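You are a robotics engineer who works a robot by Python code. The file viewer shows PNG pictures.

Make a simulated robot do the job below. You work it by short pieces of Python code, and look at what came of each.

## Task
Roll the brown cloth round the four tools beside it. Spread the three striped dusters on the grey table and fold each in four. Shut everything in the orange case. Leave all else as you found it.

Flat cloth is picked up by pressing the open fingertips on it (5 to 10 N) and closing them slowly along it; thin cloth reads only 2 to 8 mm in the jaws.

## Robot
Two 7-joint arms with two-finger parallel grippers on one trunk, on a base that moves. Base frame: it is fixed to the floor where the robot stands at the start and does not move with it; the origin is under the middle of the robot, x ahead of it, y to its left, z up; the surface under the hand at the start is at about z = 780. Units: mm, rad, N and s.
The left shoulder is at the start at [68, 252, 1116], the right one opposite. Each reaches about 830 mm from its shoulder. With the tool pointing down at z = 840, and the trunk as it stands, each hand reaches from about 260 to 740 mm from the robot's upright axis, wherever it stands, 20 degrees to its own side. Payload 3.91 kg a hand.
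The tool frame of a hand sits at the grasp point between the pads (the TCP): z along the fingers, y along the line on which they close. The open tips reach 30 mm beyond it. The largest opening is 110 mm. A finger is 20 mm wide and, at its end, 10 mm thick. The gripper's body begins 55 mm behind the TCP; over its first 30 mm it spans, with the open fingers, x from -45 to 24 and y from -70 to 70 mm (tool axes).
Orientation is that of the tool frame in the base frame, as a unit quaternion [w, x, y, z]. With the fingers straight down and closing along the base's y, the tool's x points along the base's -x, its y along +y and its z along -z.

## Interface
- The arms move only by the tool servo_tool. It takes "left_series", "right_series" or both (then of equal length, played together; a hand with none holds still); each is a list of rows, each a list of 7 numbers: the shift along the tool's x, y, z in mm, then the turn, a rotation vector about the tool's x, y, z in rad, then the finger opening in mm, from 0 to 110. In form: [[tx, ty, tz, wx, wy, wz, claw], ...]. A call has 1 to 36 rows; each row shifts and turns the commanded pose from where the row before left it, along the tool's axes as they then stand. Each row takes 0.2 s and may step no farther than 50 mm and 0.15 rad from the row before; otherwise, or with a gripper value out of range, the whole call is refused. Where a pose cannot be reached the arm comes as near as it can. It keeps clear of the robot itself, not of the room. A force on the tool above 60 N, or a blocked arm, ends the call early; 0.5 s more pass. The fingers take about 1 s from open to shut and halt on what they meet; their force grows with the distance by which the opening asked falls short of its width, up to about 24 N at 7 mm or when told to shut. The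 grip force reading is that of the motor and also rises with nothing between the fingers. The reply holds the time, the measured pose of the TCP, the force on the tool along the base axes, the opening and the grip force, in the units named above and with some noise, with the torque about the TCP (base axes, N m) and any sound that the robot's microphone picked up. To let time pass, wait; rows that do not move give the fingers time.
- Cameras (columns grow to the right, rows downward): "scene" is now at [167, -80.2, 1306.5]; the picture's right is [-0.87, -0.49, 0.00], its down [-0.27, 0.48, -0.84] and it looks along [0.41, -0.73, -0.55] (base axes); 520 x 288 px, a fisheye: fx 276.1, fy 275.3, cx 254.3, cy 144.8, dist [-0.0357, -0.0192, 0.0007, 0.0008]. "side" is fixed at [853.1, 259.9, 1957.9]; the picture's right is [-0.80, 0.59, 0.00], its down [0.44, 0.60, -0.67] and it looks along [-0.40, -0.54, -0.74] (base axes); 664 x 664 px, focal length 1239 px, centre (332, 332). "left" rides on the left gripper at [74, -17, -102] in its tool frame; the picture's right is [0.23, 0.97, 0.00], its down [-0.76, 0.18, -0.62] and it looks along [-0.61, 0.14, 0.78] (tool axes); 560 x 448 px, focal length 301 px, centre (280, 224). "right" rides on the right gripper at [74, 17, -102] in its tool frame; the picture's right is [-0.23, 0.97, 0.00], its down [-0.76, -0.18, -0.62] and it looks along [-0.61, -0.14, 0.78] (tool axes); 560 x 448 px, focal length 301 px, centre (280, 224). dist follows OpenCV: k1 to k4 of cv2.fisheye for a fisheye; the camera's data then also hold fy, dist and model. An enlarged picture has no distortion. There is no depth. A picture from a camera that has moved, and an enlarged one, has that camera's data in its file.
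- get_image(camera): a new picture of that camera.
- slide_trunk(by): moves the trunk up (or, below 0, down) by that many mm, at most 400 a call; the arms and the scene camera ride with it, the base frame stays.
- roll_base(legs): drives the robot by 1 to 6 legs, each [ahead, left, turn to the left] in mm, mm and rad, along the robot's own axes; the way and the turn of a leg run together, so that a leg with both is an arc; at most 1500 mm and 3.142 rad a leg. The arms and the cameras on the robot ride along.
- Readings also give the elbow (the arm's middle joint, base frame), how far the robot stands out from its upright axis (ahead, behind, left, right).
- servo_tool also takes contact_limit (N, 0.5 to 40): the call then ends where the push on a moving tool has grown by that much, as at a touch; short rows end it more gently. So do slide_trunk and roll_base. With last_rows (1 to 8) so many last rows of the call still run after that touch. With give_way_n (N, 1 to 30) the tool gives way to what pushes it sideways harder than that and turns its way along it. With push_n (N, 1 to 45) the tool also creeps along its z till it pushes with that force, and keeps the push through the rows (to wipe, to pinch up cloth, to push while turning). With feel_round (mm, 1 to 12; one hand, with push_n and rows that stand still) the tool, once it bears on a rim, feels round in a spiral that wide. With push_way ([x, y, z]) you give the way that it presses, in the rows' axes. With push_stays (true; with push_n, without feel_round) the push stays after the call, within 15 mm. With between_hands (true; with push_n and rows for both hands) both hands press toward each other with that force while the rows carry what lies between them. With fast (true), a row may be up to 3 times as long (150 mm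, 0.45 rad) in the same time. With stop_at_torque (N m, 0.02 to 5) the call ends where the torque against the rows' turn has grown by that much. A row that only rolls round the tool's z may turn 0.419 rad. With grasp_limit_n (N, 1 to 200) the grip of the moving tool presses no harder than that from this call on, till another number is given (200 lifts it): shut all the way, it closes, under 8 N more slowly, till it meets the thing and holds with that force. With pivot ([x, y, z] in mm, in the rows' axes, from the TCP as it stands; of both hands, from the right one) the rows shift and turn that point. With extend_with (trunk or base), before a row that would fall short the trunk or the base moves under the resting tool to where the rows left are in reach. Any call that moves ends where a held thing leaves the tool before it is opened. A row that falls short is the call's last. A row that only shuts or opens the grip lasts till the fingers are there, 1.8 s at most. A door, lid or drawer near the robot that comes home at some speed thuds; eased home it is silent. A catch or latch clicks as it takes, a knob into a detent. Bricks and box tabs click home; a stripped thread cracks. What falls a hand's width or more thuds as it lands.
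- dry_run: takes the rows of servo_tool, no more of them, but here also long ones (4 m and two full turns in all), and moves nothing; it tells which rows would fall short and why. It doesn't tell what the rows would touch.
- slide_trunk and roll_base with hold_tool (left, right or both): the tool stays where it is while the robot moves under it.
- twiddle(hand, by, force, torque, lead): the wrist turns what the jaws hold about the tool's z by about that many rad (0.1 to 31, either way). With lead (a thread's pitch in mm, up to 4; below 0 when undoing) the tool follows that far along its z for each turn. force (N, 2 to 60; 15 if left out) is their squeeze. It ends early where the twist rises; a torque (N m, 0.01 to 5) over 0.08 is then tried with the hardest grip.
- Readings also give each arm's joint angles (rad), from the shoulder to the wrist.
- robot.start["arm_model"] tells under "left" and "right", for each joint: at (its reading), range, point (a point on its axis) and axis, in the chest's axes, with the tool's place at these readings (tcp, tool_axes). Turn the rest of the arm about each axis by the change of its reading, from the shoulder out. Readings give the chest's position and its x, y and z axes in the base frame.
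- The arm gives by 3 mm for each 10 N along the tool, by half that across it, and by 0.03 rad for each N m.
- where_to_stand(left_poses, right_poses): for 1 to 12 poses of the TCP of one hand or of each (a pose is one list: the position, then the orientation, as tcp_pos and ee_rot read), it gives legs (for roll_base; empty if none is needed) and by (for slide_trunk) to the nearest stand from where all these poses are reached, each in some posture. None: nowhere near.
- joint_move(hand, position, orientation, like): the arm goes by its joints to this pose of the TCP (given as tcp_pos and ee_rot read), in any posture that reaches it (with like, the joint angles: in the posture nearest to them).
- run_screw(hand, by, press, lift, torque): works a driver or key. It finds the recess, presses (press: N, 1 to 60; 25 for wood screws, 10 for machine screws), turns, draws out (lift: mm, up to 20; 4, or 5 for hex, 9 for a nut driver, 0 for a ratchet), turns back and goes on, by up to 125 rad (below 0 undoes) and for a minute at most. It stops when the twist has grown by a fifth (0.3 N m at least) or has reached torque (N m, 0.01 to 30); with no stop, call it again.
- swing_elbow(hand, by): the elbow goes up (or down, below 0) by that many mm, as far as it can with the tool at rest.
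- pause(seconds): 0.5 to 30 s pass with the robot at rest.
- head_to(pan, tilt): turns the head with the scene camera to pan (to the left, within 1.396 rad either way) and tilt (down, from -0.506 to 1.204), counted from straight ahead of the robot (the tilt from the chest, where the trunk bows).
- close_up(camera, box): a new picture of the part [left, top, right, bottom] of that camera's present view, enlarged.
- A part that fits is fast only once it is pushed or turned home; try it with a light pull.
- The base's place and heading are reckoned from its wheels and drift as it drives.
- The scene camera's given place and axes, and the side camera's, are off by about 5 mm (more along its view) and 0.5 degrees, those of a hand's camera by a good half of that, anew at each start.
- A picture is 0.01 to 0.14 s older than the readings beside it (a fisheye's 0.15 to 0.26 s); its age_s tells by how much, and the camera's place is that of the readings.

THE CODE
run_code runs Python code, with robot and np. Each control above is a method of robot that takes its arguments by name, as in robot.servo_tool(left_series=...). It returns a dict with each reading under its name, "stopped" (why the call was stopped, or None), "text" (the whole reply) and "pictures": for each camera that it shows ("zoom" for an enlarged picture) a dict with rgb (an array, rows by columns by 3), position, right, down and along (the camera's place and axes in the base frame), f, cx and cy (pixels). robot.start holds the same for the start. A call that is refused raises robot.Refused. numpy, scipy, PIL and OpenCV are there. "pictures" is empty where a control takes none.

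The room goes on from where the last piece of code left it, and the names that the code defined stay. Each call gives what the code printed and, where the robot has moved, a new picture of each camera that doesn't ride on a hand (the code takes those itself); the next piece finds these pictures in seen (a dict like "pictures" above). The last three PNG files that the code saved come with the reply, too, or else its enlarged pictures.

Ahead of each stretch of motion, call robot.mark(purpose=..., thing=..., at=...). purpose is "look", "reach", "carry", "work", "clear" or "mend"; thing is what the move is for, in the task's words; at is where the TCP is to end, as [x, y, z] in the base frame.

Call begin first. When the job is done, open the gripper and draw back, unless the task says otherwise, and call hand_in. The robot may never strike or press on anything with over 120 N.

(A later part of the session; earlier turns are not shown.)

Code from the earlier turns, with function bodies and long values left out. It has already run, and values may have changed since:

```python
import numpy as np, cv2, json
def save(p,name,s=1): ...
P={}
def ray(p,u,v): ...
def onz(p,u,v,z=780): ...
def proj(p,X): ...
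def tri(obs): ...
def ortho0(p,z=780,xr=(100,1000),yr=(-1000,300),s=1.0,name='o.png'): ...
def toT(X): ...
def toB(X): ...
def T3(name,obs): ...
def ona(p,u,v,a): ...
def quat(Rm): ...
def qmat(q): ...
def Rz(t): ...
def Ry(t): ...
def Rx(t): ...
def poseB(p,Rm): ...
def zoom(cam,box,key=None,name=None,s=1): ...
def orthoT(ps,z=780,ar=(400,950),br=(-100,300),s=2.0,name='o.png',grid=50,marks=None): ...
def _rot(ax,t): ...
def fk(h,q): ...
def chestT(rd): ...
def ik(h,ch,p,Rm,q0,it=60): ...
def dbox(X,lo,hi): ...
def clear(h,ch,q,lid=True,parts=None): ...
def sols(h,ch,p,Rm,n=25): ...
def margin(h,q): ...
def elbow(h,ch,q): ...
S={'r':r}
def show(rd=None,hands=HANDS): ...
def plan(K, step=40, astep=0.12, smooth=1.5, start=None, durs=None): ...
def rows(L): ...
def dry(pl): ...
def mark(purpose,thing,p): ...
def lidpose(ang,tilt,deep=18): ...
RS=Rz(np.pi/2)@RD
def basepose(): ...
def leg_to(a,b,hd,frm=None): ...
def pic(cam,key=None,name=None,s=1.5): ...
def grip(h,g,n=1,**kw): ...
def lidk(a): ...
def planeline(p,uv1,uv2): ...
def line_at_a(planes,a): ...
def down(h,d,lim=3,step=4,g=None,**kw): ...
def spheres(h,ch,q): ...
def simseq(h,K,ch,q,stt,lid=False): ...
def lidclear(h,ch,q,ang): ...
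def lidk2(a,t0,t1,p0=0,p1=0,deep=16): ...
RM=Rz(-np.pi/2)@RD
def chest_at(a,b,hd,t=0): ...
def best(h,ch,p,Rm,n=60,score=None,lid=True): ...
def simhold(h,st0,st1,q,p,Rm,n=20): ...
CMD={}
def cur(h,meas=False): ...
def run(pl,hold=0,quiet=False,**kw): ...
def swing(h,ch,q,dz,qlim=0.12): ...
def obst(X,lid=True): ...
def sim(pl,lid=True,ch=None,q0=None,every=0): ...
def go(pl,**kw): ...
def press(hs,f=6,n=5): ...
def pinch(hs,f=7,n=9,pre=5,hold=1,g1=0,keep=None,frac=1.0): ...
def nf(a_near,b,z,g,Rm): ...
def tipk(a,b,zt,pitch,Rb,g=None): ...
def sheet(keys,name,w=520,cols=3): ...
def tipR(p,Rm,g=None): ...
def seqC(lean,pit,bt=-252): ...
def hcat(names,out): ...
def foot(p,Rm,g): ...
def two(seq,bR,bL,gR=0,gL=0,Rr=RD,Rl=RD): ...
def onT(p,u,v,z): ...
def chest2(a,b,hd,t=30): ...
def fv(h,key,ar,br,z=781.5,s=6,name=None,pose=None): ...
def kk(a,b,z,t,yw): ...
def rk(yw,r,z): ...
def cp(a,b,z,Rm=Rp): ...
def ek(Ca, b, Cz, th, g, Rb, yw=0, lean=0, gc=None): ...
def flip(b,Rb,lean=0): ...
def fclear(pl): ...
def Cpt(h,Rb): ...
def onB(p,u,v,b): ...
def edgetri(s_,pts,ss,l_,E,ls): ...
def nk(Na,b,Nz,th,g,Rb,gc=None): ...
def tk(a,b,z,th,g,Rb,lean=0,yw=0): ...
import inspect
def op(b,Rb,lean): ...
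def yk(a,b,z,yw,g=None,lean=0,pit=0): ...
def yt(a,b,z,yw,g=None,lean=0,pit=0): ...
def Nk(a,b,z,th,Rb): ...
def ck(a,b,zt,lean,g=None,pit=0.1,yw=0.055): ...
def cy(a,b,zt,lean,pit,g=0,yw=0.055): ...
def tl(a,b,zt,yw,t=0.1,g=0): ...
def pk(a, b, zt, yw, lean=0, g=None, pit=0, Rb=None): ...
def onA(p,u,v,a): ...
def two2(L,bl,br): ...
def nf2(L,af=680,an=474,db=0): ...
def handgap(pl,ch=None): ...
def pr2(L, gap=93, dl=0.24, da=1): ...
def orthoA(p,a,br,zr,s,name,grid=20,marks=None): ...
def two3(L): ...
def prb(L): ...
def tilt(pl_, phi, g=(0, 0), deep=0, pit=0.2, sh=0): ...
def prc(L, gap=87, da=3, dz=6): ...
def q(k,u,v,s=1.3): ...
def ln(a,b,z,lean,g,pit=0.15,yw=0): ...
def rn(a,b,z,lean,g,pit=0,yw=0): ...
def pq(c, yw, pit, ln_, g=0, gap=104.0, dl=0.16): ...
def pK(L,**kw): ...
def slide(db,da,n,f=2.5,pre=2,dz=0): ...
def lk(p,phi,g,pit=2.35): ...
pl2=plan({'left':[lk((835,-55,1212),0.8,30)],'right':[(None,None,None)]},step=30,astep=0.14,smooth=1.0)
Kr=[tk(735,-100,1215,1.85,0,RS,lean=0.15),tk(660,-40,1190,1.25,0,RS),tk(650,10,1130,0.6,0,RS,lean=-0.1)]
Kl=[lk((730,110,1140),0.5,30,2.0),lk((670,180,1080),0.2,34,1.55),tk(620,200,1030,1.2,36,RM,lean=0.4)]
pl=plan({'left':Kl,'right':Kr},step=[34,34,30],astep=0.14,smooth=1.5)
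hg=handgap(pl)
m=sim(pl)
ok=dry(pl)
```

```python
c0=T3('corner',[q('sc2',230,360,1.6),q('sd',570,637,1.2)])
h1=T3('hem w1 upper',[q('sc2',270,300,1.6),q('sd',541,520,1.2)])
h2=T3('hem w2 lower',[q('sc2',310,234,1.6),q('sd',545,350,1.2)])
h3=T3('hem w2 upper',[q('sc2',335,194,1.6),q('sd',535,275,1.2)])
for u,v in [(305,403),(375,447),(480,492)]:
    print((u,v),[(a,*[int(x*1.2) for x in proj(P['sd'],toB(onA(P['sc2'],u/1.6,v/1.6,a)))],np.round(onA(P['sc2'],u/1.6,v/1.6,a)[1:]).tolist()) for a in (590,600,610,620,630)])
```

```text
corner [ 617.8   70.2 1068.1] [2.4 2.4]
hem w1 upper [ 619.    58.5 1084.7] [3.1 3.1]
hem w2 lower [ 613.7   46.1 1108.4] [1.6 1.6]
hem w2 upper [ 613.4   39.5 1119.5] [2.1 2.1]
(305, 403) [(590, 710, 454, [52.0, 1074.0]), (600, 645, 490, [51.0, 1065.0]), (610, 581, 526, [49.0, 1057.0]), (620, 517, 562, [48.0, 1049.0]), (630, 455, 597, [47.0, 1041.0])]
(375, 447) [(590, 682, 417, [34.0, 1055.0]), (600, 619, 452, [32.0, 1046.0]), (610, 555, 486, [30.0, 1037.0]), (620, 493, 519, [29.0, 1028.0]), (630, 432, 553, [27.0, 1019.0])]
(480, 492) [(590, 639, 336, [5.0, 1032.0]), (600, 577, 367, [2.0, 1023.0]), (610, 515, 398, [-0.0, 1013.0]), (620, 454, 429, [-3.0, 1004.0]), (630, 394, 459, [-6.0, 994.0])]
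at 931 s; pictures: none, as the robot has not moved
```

```python
Kl=[tk(605,165,1065,0.55,36,RM,lean=0.95),tk(610,100,1086,0.0,36,RM,lean=1.25)]
pl=plan({'left':Kl,'right':[(None,None,None)]*2},step=30,astep=0.14,smooth=1.2)
hg=handgap(pl);pl.pop('right');m=sim(pl,every=3);ok=dry(pl)
if ok and hg>10 and m>10:
    mark('reach','red duster',pl['left'][-1][0])
    run(pl,hold=1)
    zoom('scene',[170,120,290,260],'sc2','sc.png',1.6)
    zoom('side',[170,514,320,664],'sd','sd.png',1.2)
    pic('left','l','l.png',1.5)
```

```text
hand gap (142, 12, 'body', 'body')
    left 0 True [ 594.2  211.7 1040. ] el [ 419.9  592.3 1137.7] [1.99, 0.98, -1.72, 2.42, 0.19, -1.19, 0.12] (220, 'cream', 'body')
    left 3 True [ 594.9  203.1 1055.4] el [ 400.2  613.3 1158.3] [2.09, 1.07, -1.67, 2.34, 0.6, -0.83, 0.03] (247, 'cream', 'body')
    left 6 True [ 595.7  192.3 1074.7] el [ 392.   618.7 1183. ] [2.25, 1.09, -1.76, 2.15, 1.42, -0.49, -0.47] (264, 'cream', 'cam')
    left 9 True [ 602.6  160.2 1087.3] el [ 417.3  594.6 1167.9] [2.13, 0.99, -1.64, 1.94, 2.14, -0.52, -0.89] (255, 'rail', 'body')
    left 12 True [ 610.   128.5 1095.5] el [ 440.2  566.3 1140.7] [1.98, 0.88, -1.5, 1.79, 2.45, -0.6, -0.96] (238, 'rail', 'body')
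 sim left worst (220, 'cream', 'body', 0) arm (255, 'rail', 'wrist', 12) ok True q [1.98, 0.88, -1.5, 1.79, 2.45, -0.6, -0.96]
dry 12 rows: every row is in reach
t 933.8 stopped: None | base [ 61.8 137.1] -0.178 chest z 1157.3
  left p [ 608.7  127.5 1095.3] z [-0.0, -0.95, -0.32] x [0.0, 0.32, -0.95] F [ 1.3 -0.5 -2.9] op 37.0 gf 0.2 el [ 440.1  565.  1138.1] q [1.96, 0.88, -1.47, 1.79, 2.42, -0.61, -0.94]
   * left joints allow a turn about the tool's z of [2.269, -4.189]
   * stops so far 1
at 934 s; pictures: scene, side, sc.png, sd.png, l.png
```

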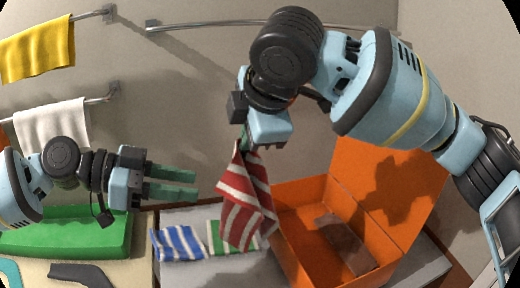

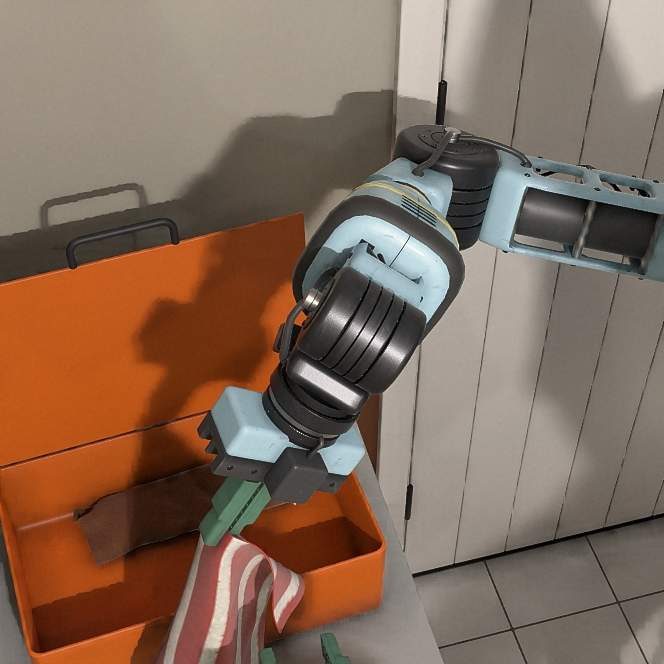

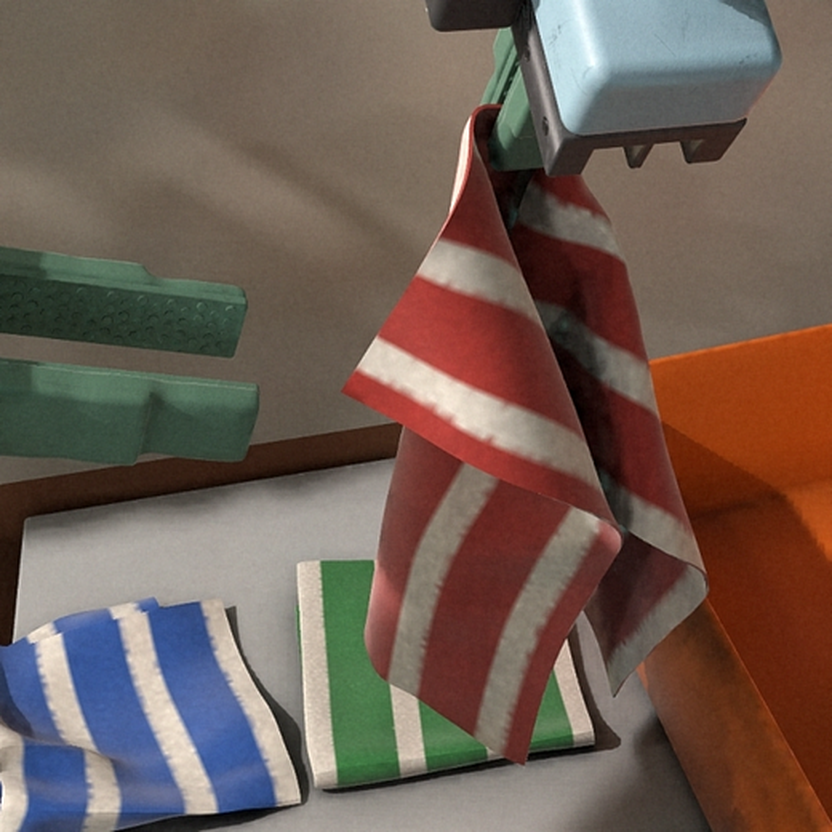

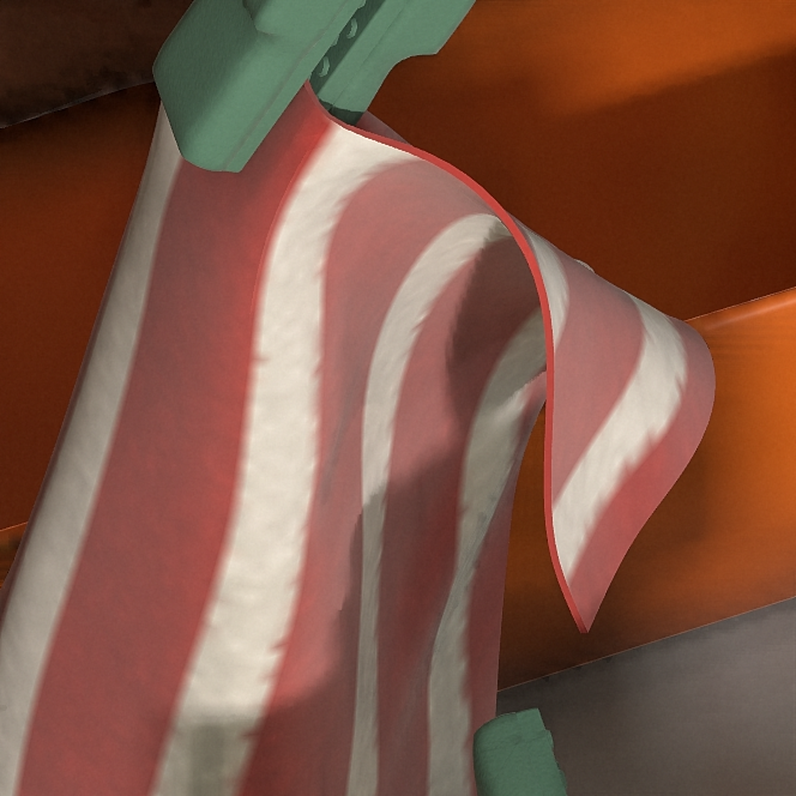

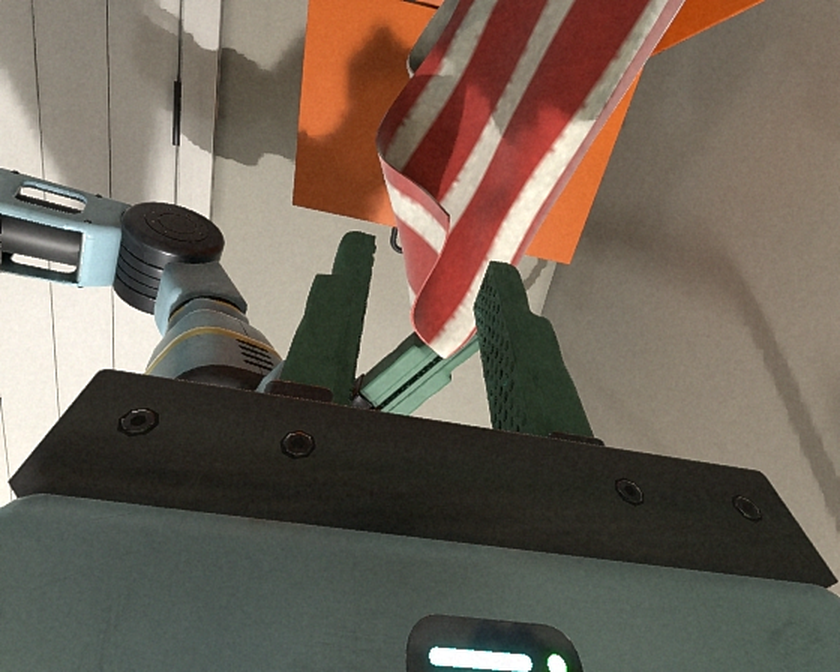

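```python
c0=T3('corner',[q('sc2',342,391,1.6),q('sd',585,631,1.2),q('l',449,217,1.5)])
T3('corner sc+l',[q('sc2',342,391,1.6),q('l',449,217,1.5)])
T3('hem w1 upper',[q('sc2',378,336,1.6),q('l',441,254,1.5)])
p,Rm,_=cur('left',True) if 'meas' in inspect.signature(cur).parameters else cur('left')
g=37
for sy in (-1,1):
  for sx in (-1,1):
    X=p+Rm@np.array([10*sx,sy*g/2,30]);print(sy,sx,X,[round(x*1.6) for x in proj(P['sc2'],toB(X))],[round(x*1.5) for x in proj(P['l'],toB(X))])
```

```text
corner [ 616.7   70.5 1069.4] [2.5 2.9 2.1]
corner sc+l [ 618.2   68.1 1069.6] [1.1 1.1]
hem w1 upper [ 620.2   56.  1086.1] [1.2 1.2]
-1 -1 [ 590.1   95.9 1095.1] [245, 392] [362, 280]
-1 1 [ 590.2  102.4 1076.1] [228, 450] [371, 227]
1 -1 [ 627.1   95.9 1095.2] [235, 314] [466, 300]
1 1 [ 627.2  102.3 1076.3] [220, 370] [483, 251]
at 934 s; pictures: none, as the robot has not moved
```

```python
Kl=[tk(612,50,1068,0.0,30,RM,lean=1.2),tk(612,50,1068,0.0,0,RM,lean=1.2)]
pl=plan({'left':Kl},step=12,durs=[0,4],smooth=0.8)
mark('reach','red duster',pl['left'][-1][0])
go(pl,hold=2)
zoom('scene',[170,120,290,260],'sc2','sc.png',1.5)
zoom('left',[180,40,400,260],'zl','zl.png',1.3)
```

```text
sim left worst (238, 'rail', 'body', 0) arm (243, 'rail', 'wrist', 5) ok True q [2.0, 0.74, -1.56, 1.73, 2.34, -0.55, -0.86]
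dry 10 rows: every row is in reach
t 946.4 stopped: None | base [ 61.8 137.1] -0.178 chest z 1156.1
  left p [ 610.3   77.3 1077.7] z [0.0, -0.93, -0.37] x [0.0, 0.37, -0.93] F [ 1.7 -0.3 -2.9] op 2.3 gf 3.1 el [ 464.2  526.1 1148.2] q [2.02, 0.74, -1.57, 1.74, 2.34, -0.53, -0.84]
   * left_mean force [1.26, -0.94, -2.82]
   * right_mean force [-0.47, 0.23, -0.46]
   * left joints allow a turn about the tool's z of [2.443, -4.189]
   * stops so far 1
at 946 s; pictures: scene, side, sc.png, zl.png
```

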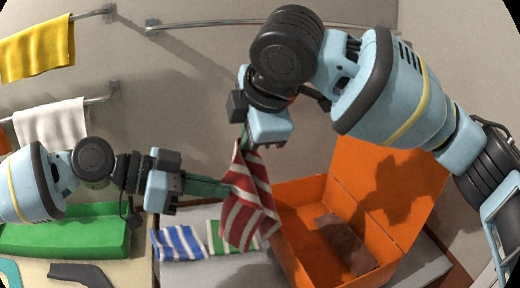

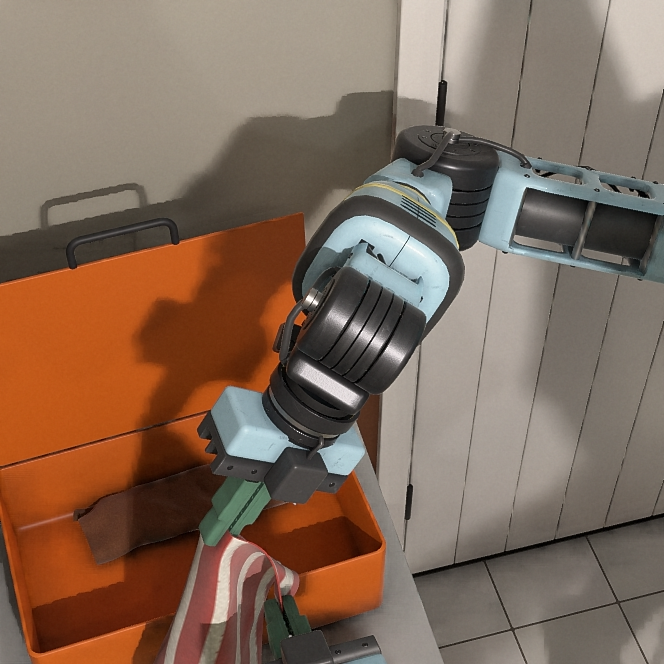

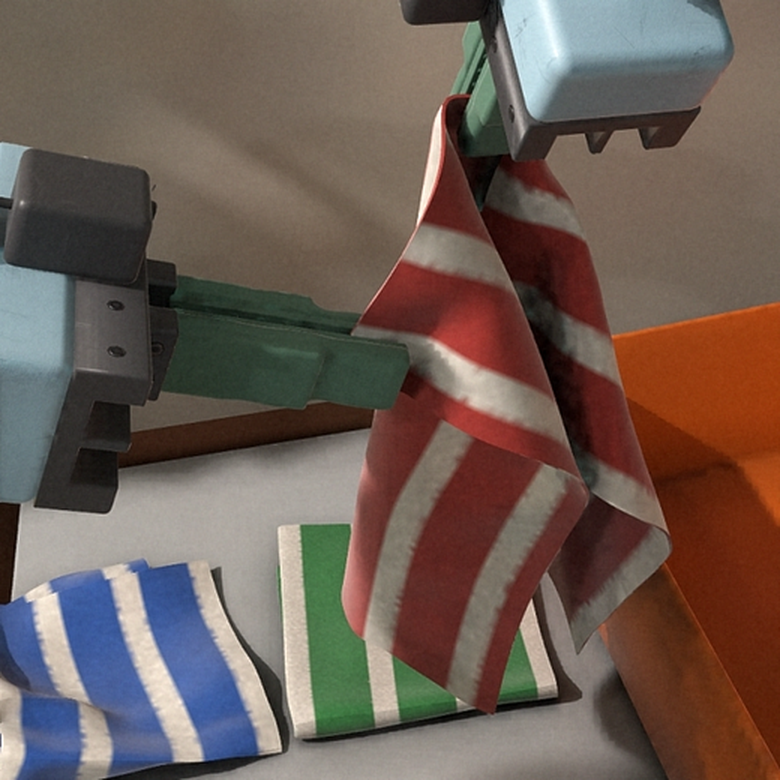

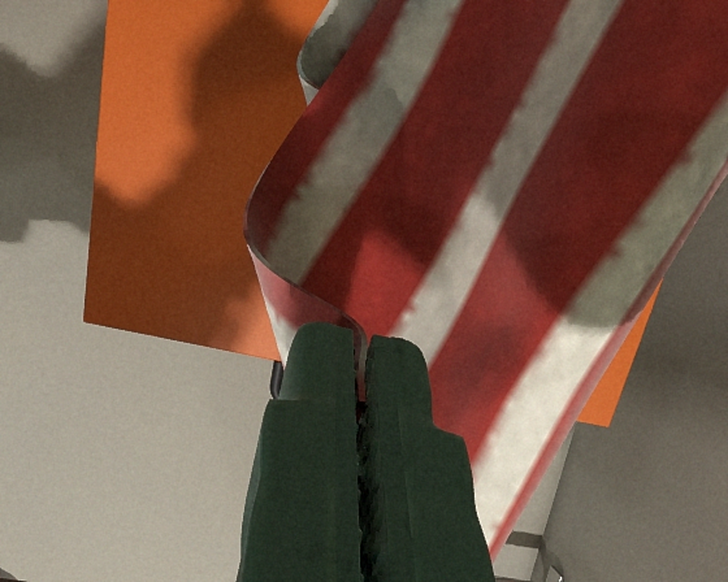

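```python
def hem(pL,d,phi,pit=0.3,dl=0.2,gl=0,gr=0,dep=0):
    Rm=Ry(-pit)@Rx(phi);pL=np.array(pL,float)
    return tipR(pL,Rm@Rx(-dl)@RM,gl),tipR(pL+Rm@np.array([0,-d,-dep]),Rm@RS,gr)
k=hem((610,140,1150),99,0.5)
Kl=[tk(608,95,1085,0.15,0,RM,lean=0.7),tk(610,128,1125,0.25,0,RM,lean=0.15),k[0]]
Kr=[tk(640,15,1130,0.5,0,RS,lean=-0.2),tk(622,35,1115,0.38,0,RS,lean=-0.38),k[1]]
pl=plan({'left':Kl,'right':Kr},step=26,astep=0.14,smooth=1.2)
hg=handgap(pl);print([round(np.linalg.norm(l[0]+30*l[1][:,2]-r[0]-30*r[1][:,2])) for l,r in zip(pl['left'],pl['right'])]);m=sim(pl);ok=dry(pl)
k2=hem((610,140,1150),225,0.5)
pl2=plan({'right':[k2[1]]},start={'right':k[1]});full={'right':pl['right']+pl2['right'][1:]};sim(full);dry(full)
```

```text
hand gap (11, 13, 'body', 'body')
[82, 83, 85, 89, 94, 95, 92, 91, 91, 94, 94, 95, 98, 99]
 sim left worst (217, 'rail', 'body', 12) arm (227, 'rail', 'wrist', 3) ok True q [2.81, 0.14, -2.09, 1.41, 2.03, -1.6, -0.33]
 sim right worst (69, 'lid', 'elbow', 12) arm (69, 'lid', 'elbow', 12) ok True q [2.0, 0.32, -1.1, 1.47, 1.57, -1.46, -0.69]
dry 13 rows: every row is in reach
 sim right worst (47, 'lid', 'fore', 18) arm (47, 'lid', 'fore', 18) ok True q [1.87, 0.53, -1.07, 1.46, 1.6, -1.43, -0.94]
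dry 18 rows: every row is in reach
at 946 s; pictures: scene, side
```

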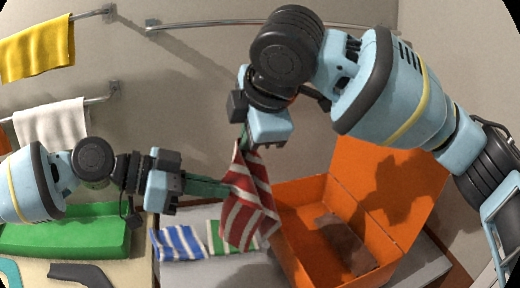

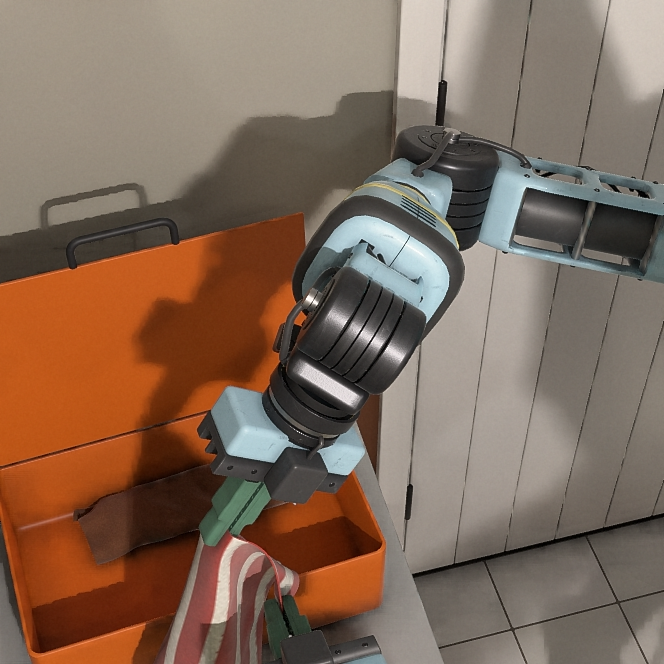

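```python
mark('work','red duster',pl['right'][-1][0])
run(pl,hold=2)
zoom('scene',[120,90,330,288],'sc2','sc.png',1.6)
pic('right','r','r.png',1.4);pic('left','l','l.png',1.3)
```

```text
t 949.6 stopped: None | base [ 61.8 137.1] -0.178 chest z 1156.2
  left p [ 599.8  129.4 1177.7] z [0.28, 0.3, -0.91] x [-0.09, 0.95, 0.29] F [-0.8  0.5 -0.4] op 2.3 gf 2.4 el [ 432.6  359.1 1347.9] q [2.7, 0.18, -1.91, 1.41, 1.88, -1.73, -0.27]
  right p [ 616.4   38.6 1129.7] z [0.26, 0.48, -0.84] x [0.14, -0.88, -0.46] F [-0.5  0.  -0.3] op 2.1 gf 24.8 el [ 381.  -256.5 1153.1] q [2.0, 0.32, -1.09, 1.47, 1.56, -1.47, -0.69]
   * left_mean force [-0.39, 0.76, -0.15]
   * right_mean force [-0.46, 0.19, -0.34]
   * left joints allow a turn about the tool's z of [2.618, -2.618]
   * right joints allow a turn about the tool's z of [3.665, -2.269]
   * stops so far 1
at 951 s; pictures: scene, side, sc.png, r.png, l.png
```

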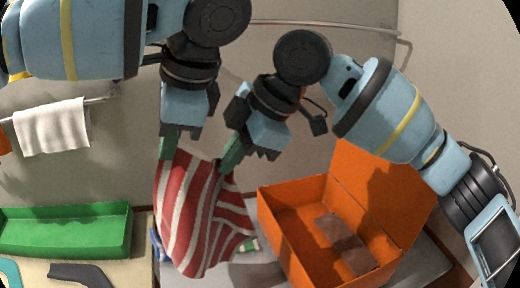

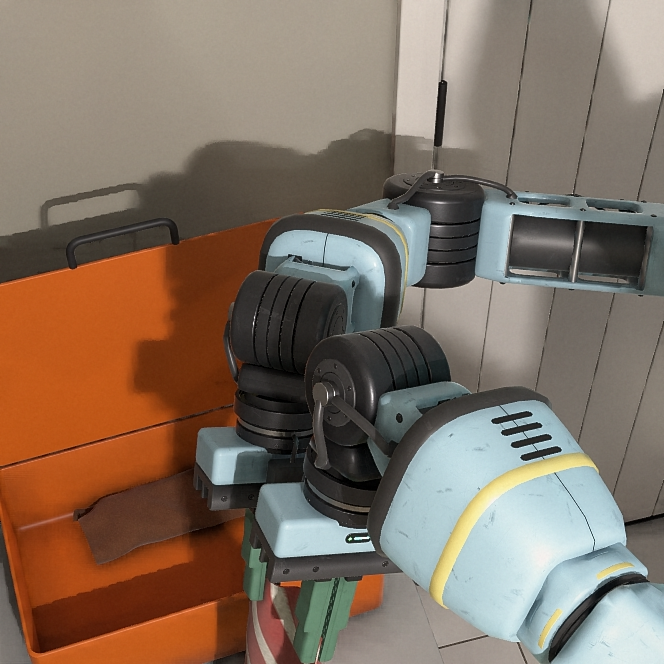

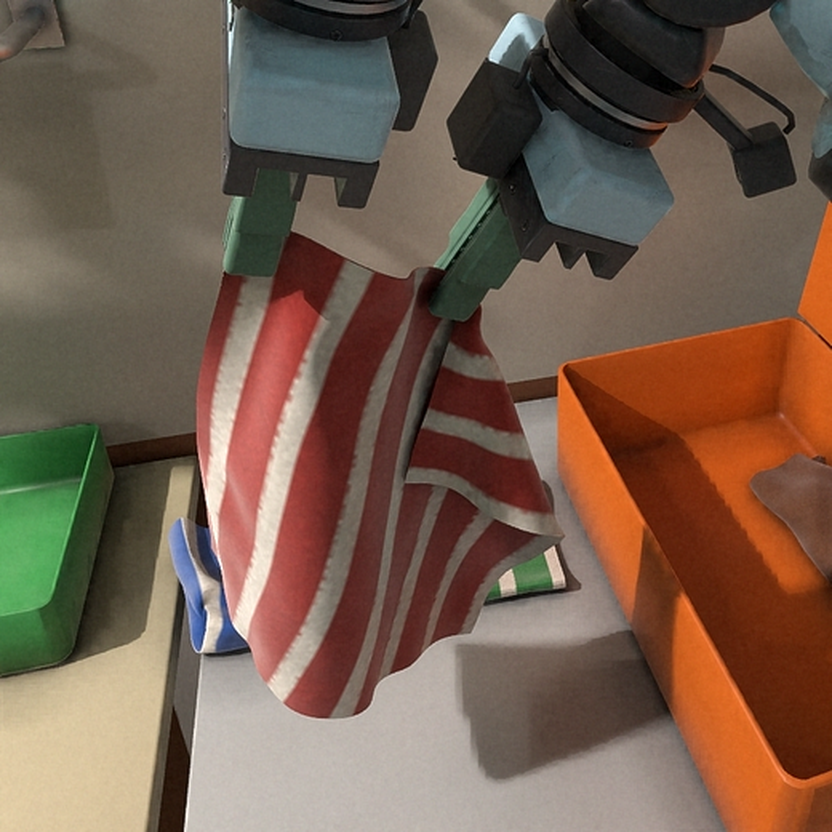

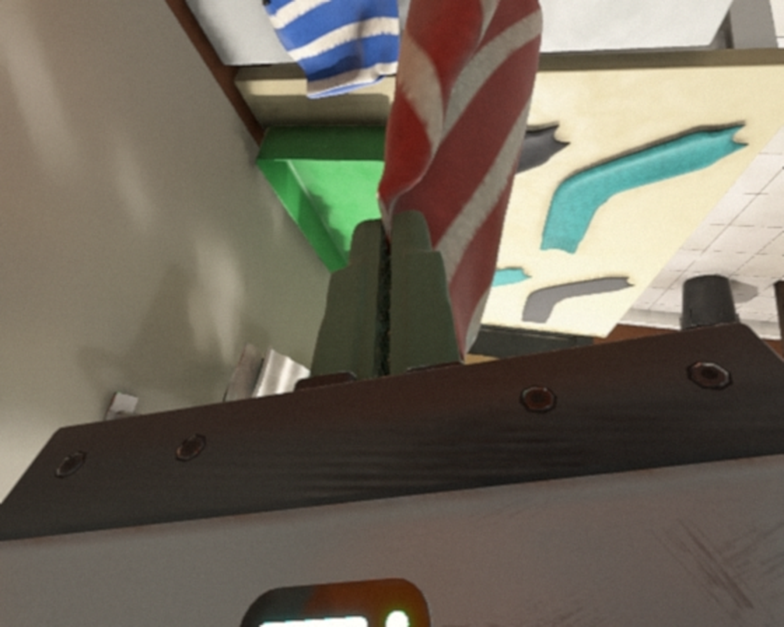

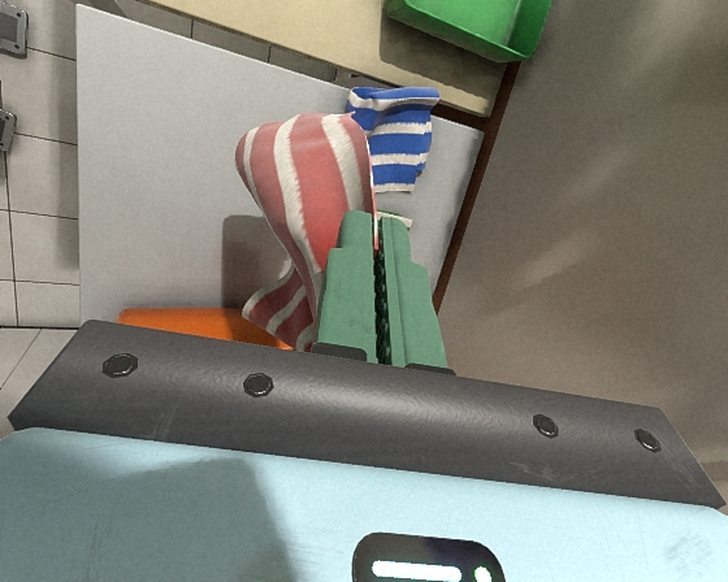

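```python
rd=robot.servo_tool(left_series=[[0,0,0,0,0,0,0]]*2,grasp_limit_n=24);S['r']=rd;show(rd,['left']);print(rd['text'][-700:])
```

```text
t 951.6 stopped: None | base [ 61.8 137.1] -0.178 chest z 1156.2
  left p [ 600.   129.5 1177.6] z [0.29, 0.3, -0.91] x [-0.09, 0.95, 0.29] F [-0.6  0.5 -0.4] op 2.3 gf 2.7 el [ 433.6  359.5 1348. ] q [2.7, 0.18, -1.91, 1.41, 1.88, -1.73, -0.27]
   * left_mean force [-0.46, 0.64, -0.36]
   * right_mean force [-0.47, 0.17, -0.33]
   * left joints allow a turn about the tool's z of [2.618, -2.618]
   * stops so far 1
os: [590.0, -182.7, 1129.7]
right_ee_rot: [0.283, -0.573, 0.769, 0.019]
right_ft_force: [-0.5, 0.2, -0.2]
right_mean force: [-0.47, 0.17, -0.33]
right_torque: [-0.02, -0.1, 0.0]
right_opening: 2.1
right_grip_force: 23.9
right_joint angles: [1.995, 0.318, -1.089, 1.468, 1.56, -1.466, -0.688]
right_elbow: [265.1, -375.1, 1153.1]
left joints allow a turn about the tool's z of: [2.618, -2.618]
trunk travel left (down, up): [-410.0, 105.0]
robot x, y, heading: [106.4, 106.2, -0.541]
stands out: [620.0, 290.0, 360.0, 410.0]
chest position: [142.7, 85.0, 1156.2]
chest axes: [[0.7704, -0.4662, -0.4349], [0.5178, 0.8555, 0.0], [0.3721, -0.2252, 0.9005]]
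head pan, tilt: [-0.079, 0.501]
stops so far: 1
at 952 s; pictures: scene, side
```

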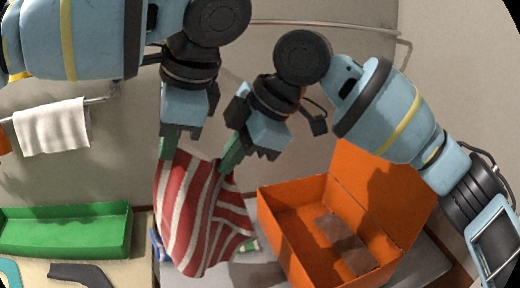

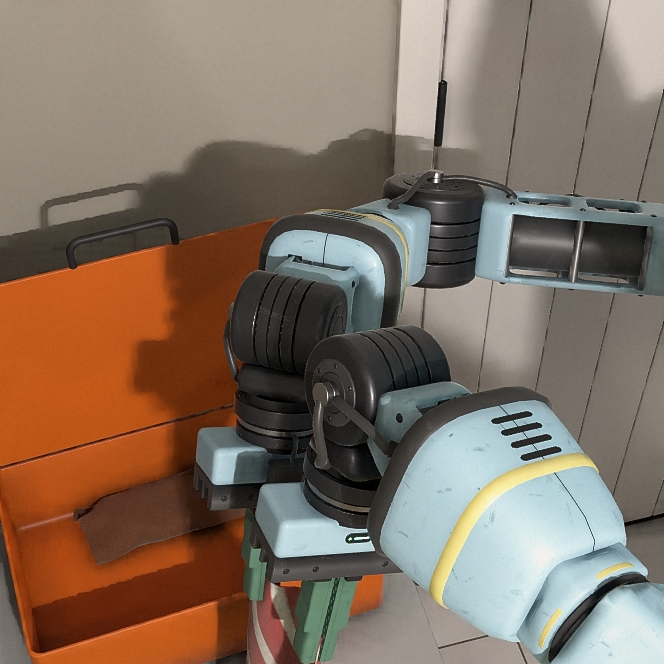

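```python
def hem2(pL,d,phi,ll,pit=0.25,gr=0,dep=0,dr=0):
    Rm=Ry(-pit)@Rx(phi);pL=np.array(pL,float)
    return tipR(pL,Ry(-pit)@Rx(-ll)@RM,0),tipR(pL+Rm@np.array([0,-d,-dep]),Rm@Rx(-dr)@RS,gr)
PL=(600,150,1175)
k=hem2(PL,101,0.85,-0.45)
pl=plan({'left':[k[0]],'right':[k[1]]},step=20,astep=0.1,smooth=1.0)
hg=handgap(pl);m=sim(pl);ok=dry(pl)
k2=hem2(PL,226,0.85,-0.45)
pl2=plan({'right':[k2[1]]},start={'right':k[1]});full={'right':pl['right']+pl2['right'][1:]};m2=sim(full);ok2=dry(full)
if ok and ok2 and hg>8 and m2>20:
    mark('work','red duster',pl['right'][-1][0])
    run(pl,hold=1)
    zoom('scene',[120,90,330,288],'sc2','sc.png',1.6)
    zoom('right',[180,0,440,210],'zr','zr.png',1.4)
```

```text
hand gap (9, 0, 'body', 'body')
 sim left worst (217, 'rail', 'body', 3) arm (254, 'rail', 'wrist', 5) ok True q [2.72, 0.11, -1.94, 1.3, 1.93, -1.89, -0.35]
 sim right worst (65, 'lid', 'elbow', 3) arm (65, 'lid', 'elbow', 3) ok True q [1.82, 0.33, -0.96, 1.46, 1.71, -1.3, -0.81]
dry 5 rows: every row is in reach
 sim right worst (41, 'lid', 'fore', 10) arm (41, 'lid', 'fore', 10) ok True q [1.66, 0.45, -0.94, 1.38, 1.74, -1.29, -1.1]
dry 10 rows: every row is in reach
t 953.2 stopped: None | base [ 61.8 137.1] -0.178 chest z 1156.1
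  left p [ 593.7  137.6 1200.6] z [0.22, 0.44, -0.87] x [-0.1, 0.9, 0.43] F [-1.   0.1 -0.4] op 2.3 gf 3.0 el [ 427.4  336.7 1353. ] q [2.72, 0.11, -1.93, 1.3, 1.92, -1.89, -0.35]
  right p [ 613.8   61.3 1120. ] z [0.16, 0.75, -0.64] x [0.18, -0.66, -0.73] F [-0.5  0.1 -0.5] op 2.1 gf 23.9 el [ 375.5 -259.5 1097.8] q [1.81, 0.32, -0.95, 1.46, 1.7, -1.31, -0.81]
   * left joints allow a turn about the tool's z of [2.618, -3.491]
   * right joints allow a turn about the tool's z of [3.84, -2.094]
   * stops so far 1
at 954 s; pictures: scene, side, sc.png, zr.png
```

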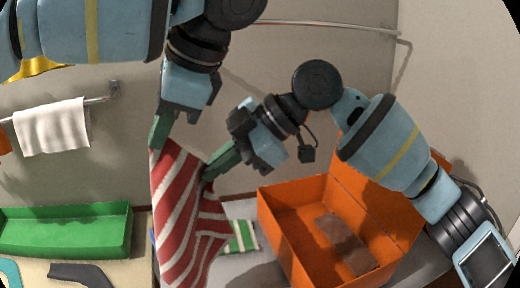

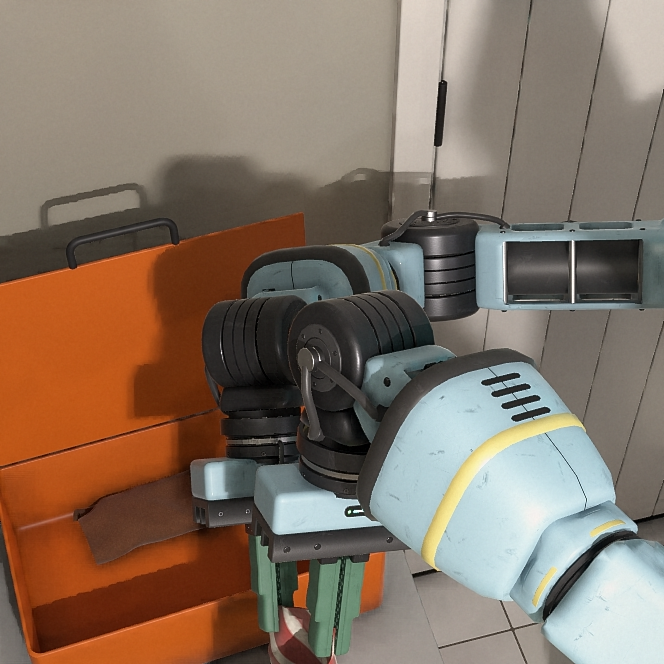

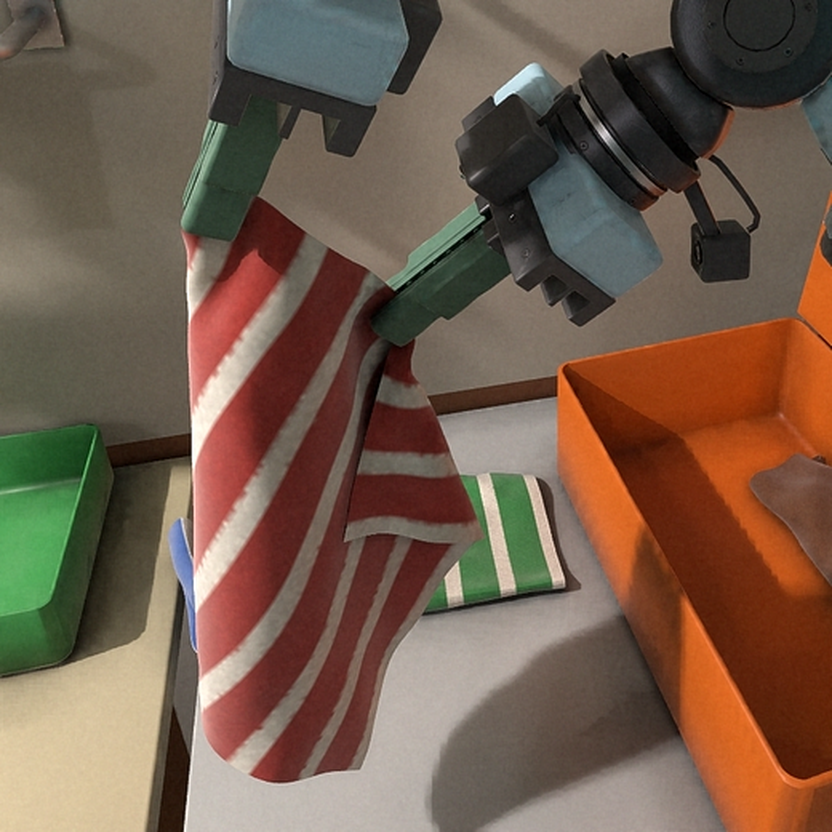

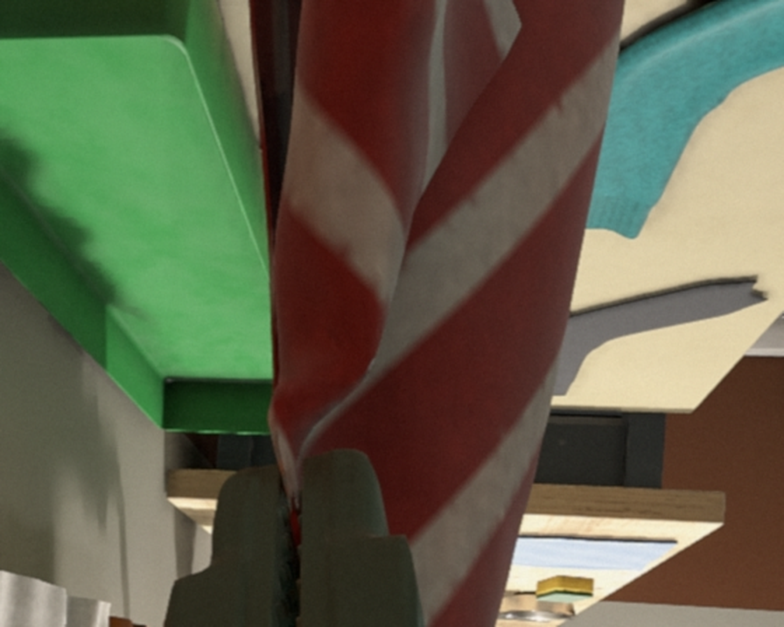

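```python
k=hem2(PL,130,0.85,-0.45,dep=3)
pl=plan({'right':[k[1]]},step=6,smooth=0.5)
rw=[[0,0,0,0,0,0,0]]*2+rows(pl['right'])
mark('work','red duster',hem2(PL,226,0.85,-0.45)[1][0])
rd=robot.servo_tool(right_series=rw,grasp_limit_n=1,contact_limit=8);S['r']=rd;CMD.pop('right',None);show(rd)
zoom('scene',[130,100,290,260],'sc2','sc.png',1.6)
zoom('right',[180,0,440,210],'zr','zr.png',1.4)
```

```text
t 955.8 stopped: None | base [ 61.8 137.1] -0.178 chest z 1155.7
  left p [ 593.9  136.6 1199.6] z [0.22, 0.43, -0.87] x [-0.1, 0.9, 0.42] F [-0.4 -2.3 -2.9] op 2.1 gf 2.0 el [ 427.3  336.6 1352. ] q [2.72, 0.11, -1.93, 1.3, 1.92, -1.89, -0.35]
  right p [ 619.2   44.1 1098.7] z [0.16, 0.75, -0.64] x [0.18, -0.66, -0.73] F [-1.2  2.4  2.3] op 2.5 gf 2.9 el [ 368.6 -269.7 1086.9] q [1.78, 0.36, -0.96, 1.45, 1.72, -1.29, -0.86]
   * right joints allow a turn about the tool's z of [4.363, -2.094]
   * stops so far 1
at 956 s; pictures: scene, side, sc.png, zr.png
```

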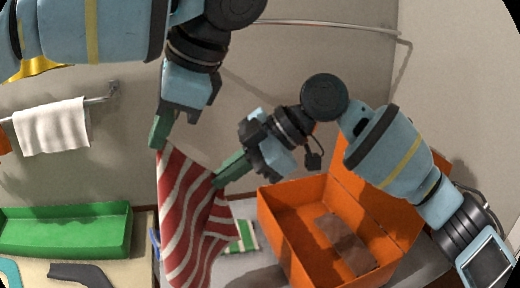

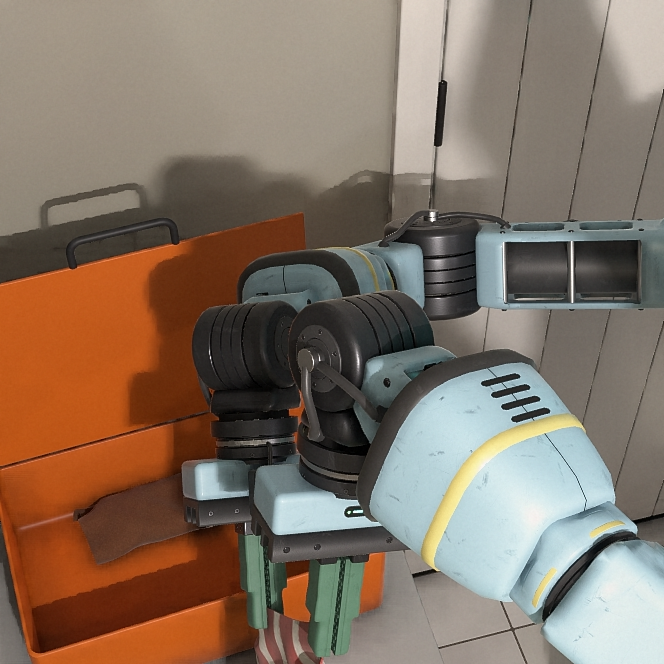

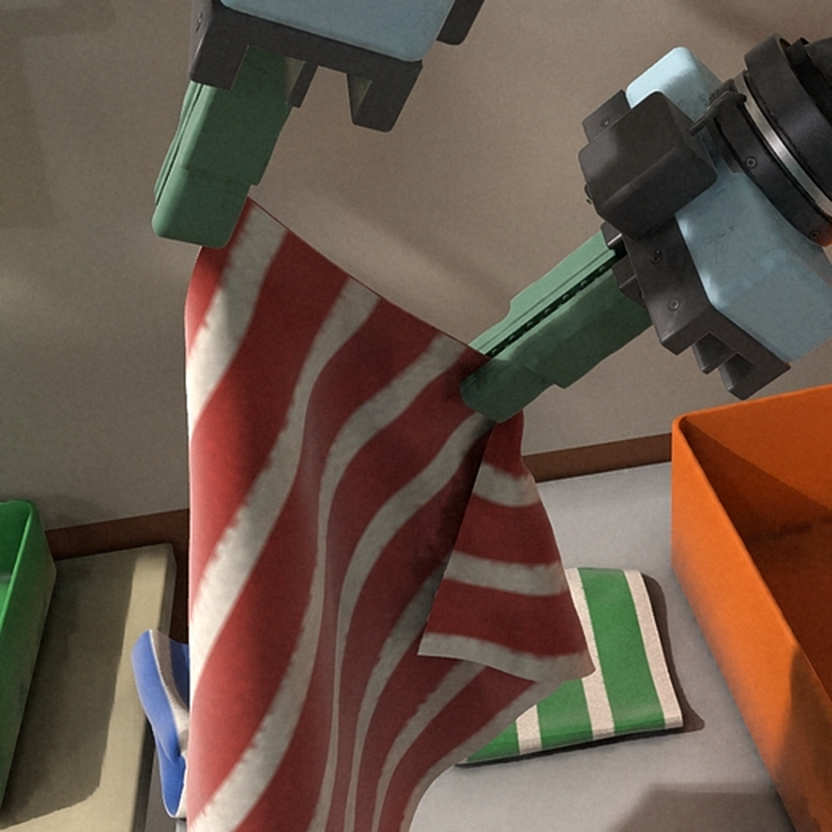

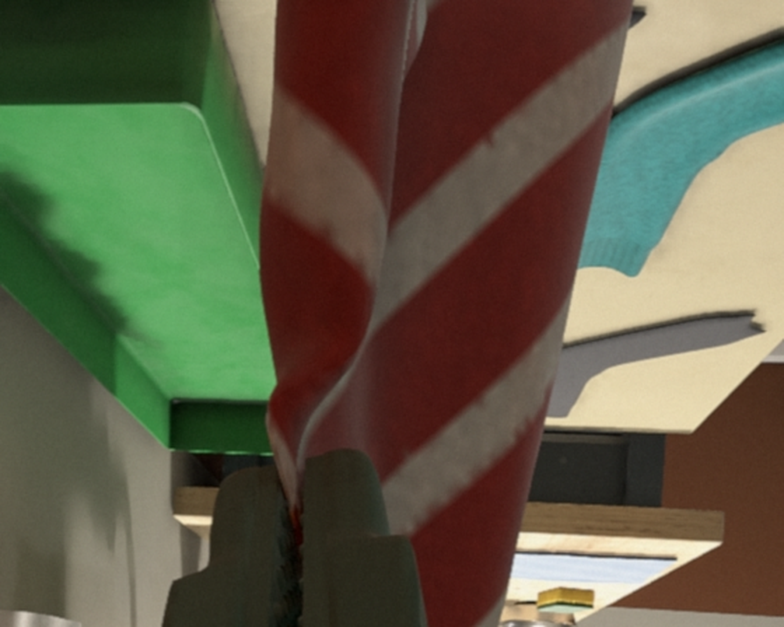

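```python
k=hem2(PL,122,0.95,-0.45,dep=0)
k2=hem2(PL,122,0.95,-0.45,dep=0,gr=30)
k3=tk(615,40,1010,0.15,36,RS,lean=-1.05)
pl=plan({'right':[k[1],k2[1],k3]},step=[8,10,26],durs=[0,3,0],smooth=0.8)
m=sim(pl);ok=dry(pl)
if ok and m>20:
    mark('mend','red duster',pl['right'][-1][0])
    run(pl,hold=3,grasp_limit_n=200)
    zoom('scene',[110,110,290,288],'sc2','sc.png',1.6)
    pic('right','r','r.png',1.4);pic('left','l','l.png',1.3)
```

```text
sim right worst (49, 'lid', 'fore', 9) arm (49, 'lid', 'fore', 9) ok True q [1.55, 0.42, -0.88, 1.42, 1.86, -1.25, -1.07]
dry 9 rows: every row is in reach
t 961.7 stopped: None | base [ 61.8 137.1] -0.178 chest z 1154.6
  right p [ 613.5   13.7 1024.7] z [0.08, 0.86, -0.5] x [0.13, -0.5, -0.85] F [-0.5  0.  -0.4] op 35.4 gf 0.0 el [ 338.9 -286.3 1024. ] q [1.56, 0.42, -0.89, 1.42, 1.86, -1.24, -1.07]
   * left_mean force [-0.83, 0.54, -0.44]
   * right_mean force [-0.52, 0.38, -0.54]
   * right joints allow a turn about the tool's z of [4.538, -1.92]
   * stops so far 1
at 963 s; pictures: scene, side, sc.png, r.png, l.png
```

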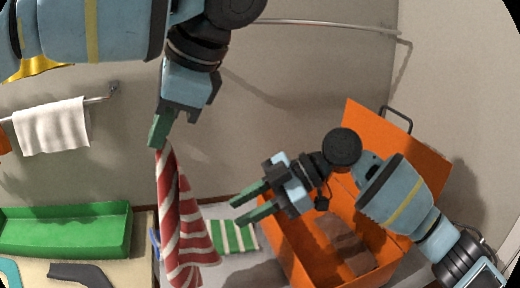

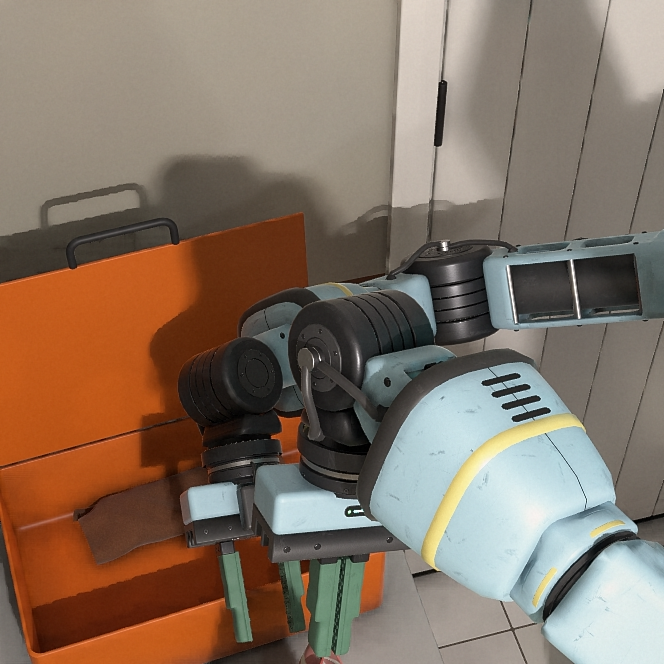

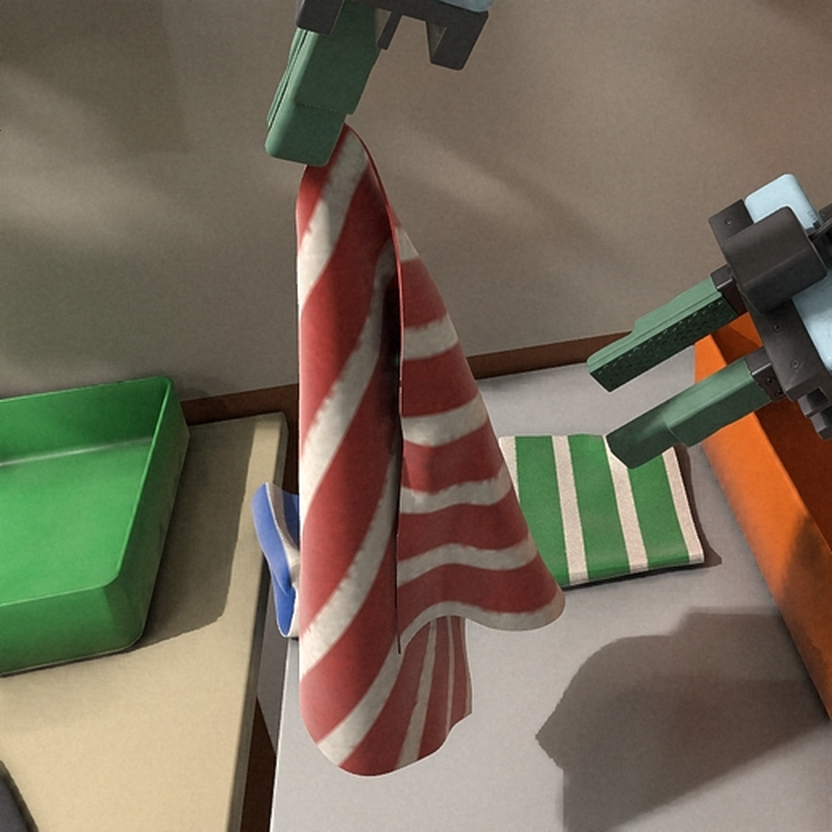

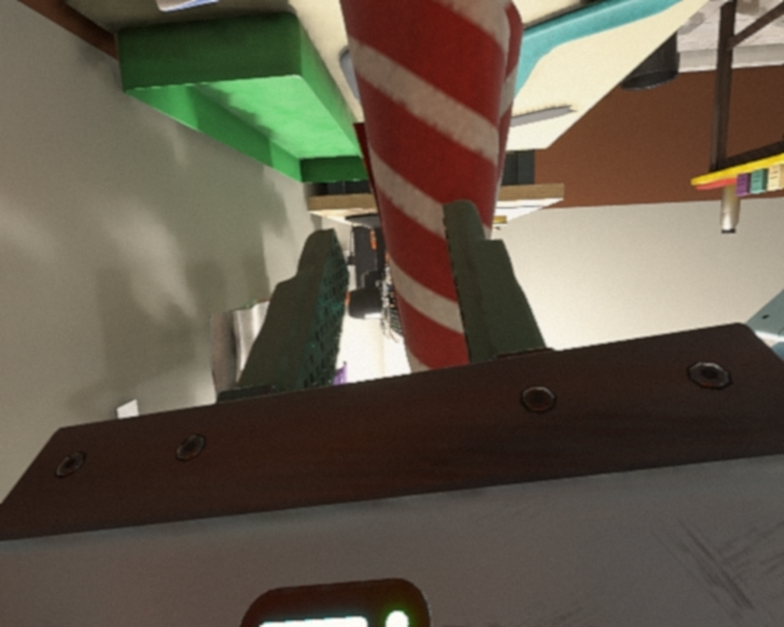

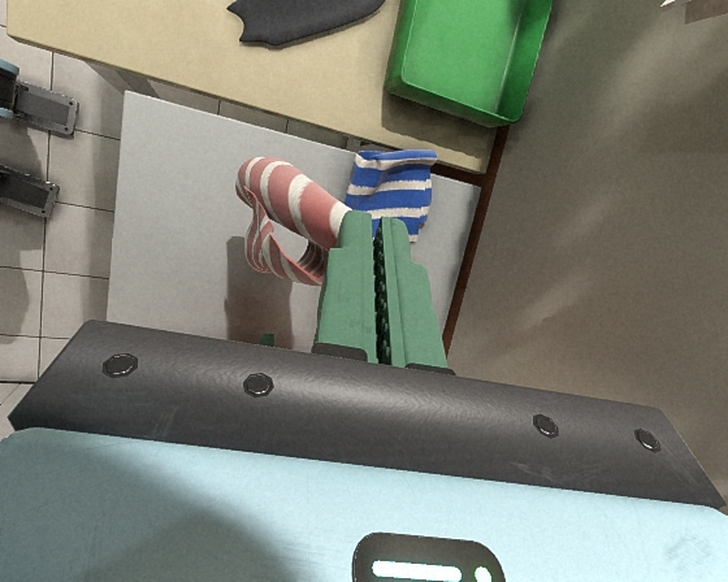

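```python
zoom('left',[165,105,285,235],'zl','zl.png',1.6)
zoom('scene',[145,210,235,288],'sc3','sc.png',1.6)
```

```text
at 966 s; pictures: zl.png, sc.png
```

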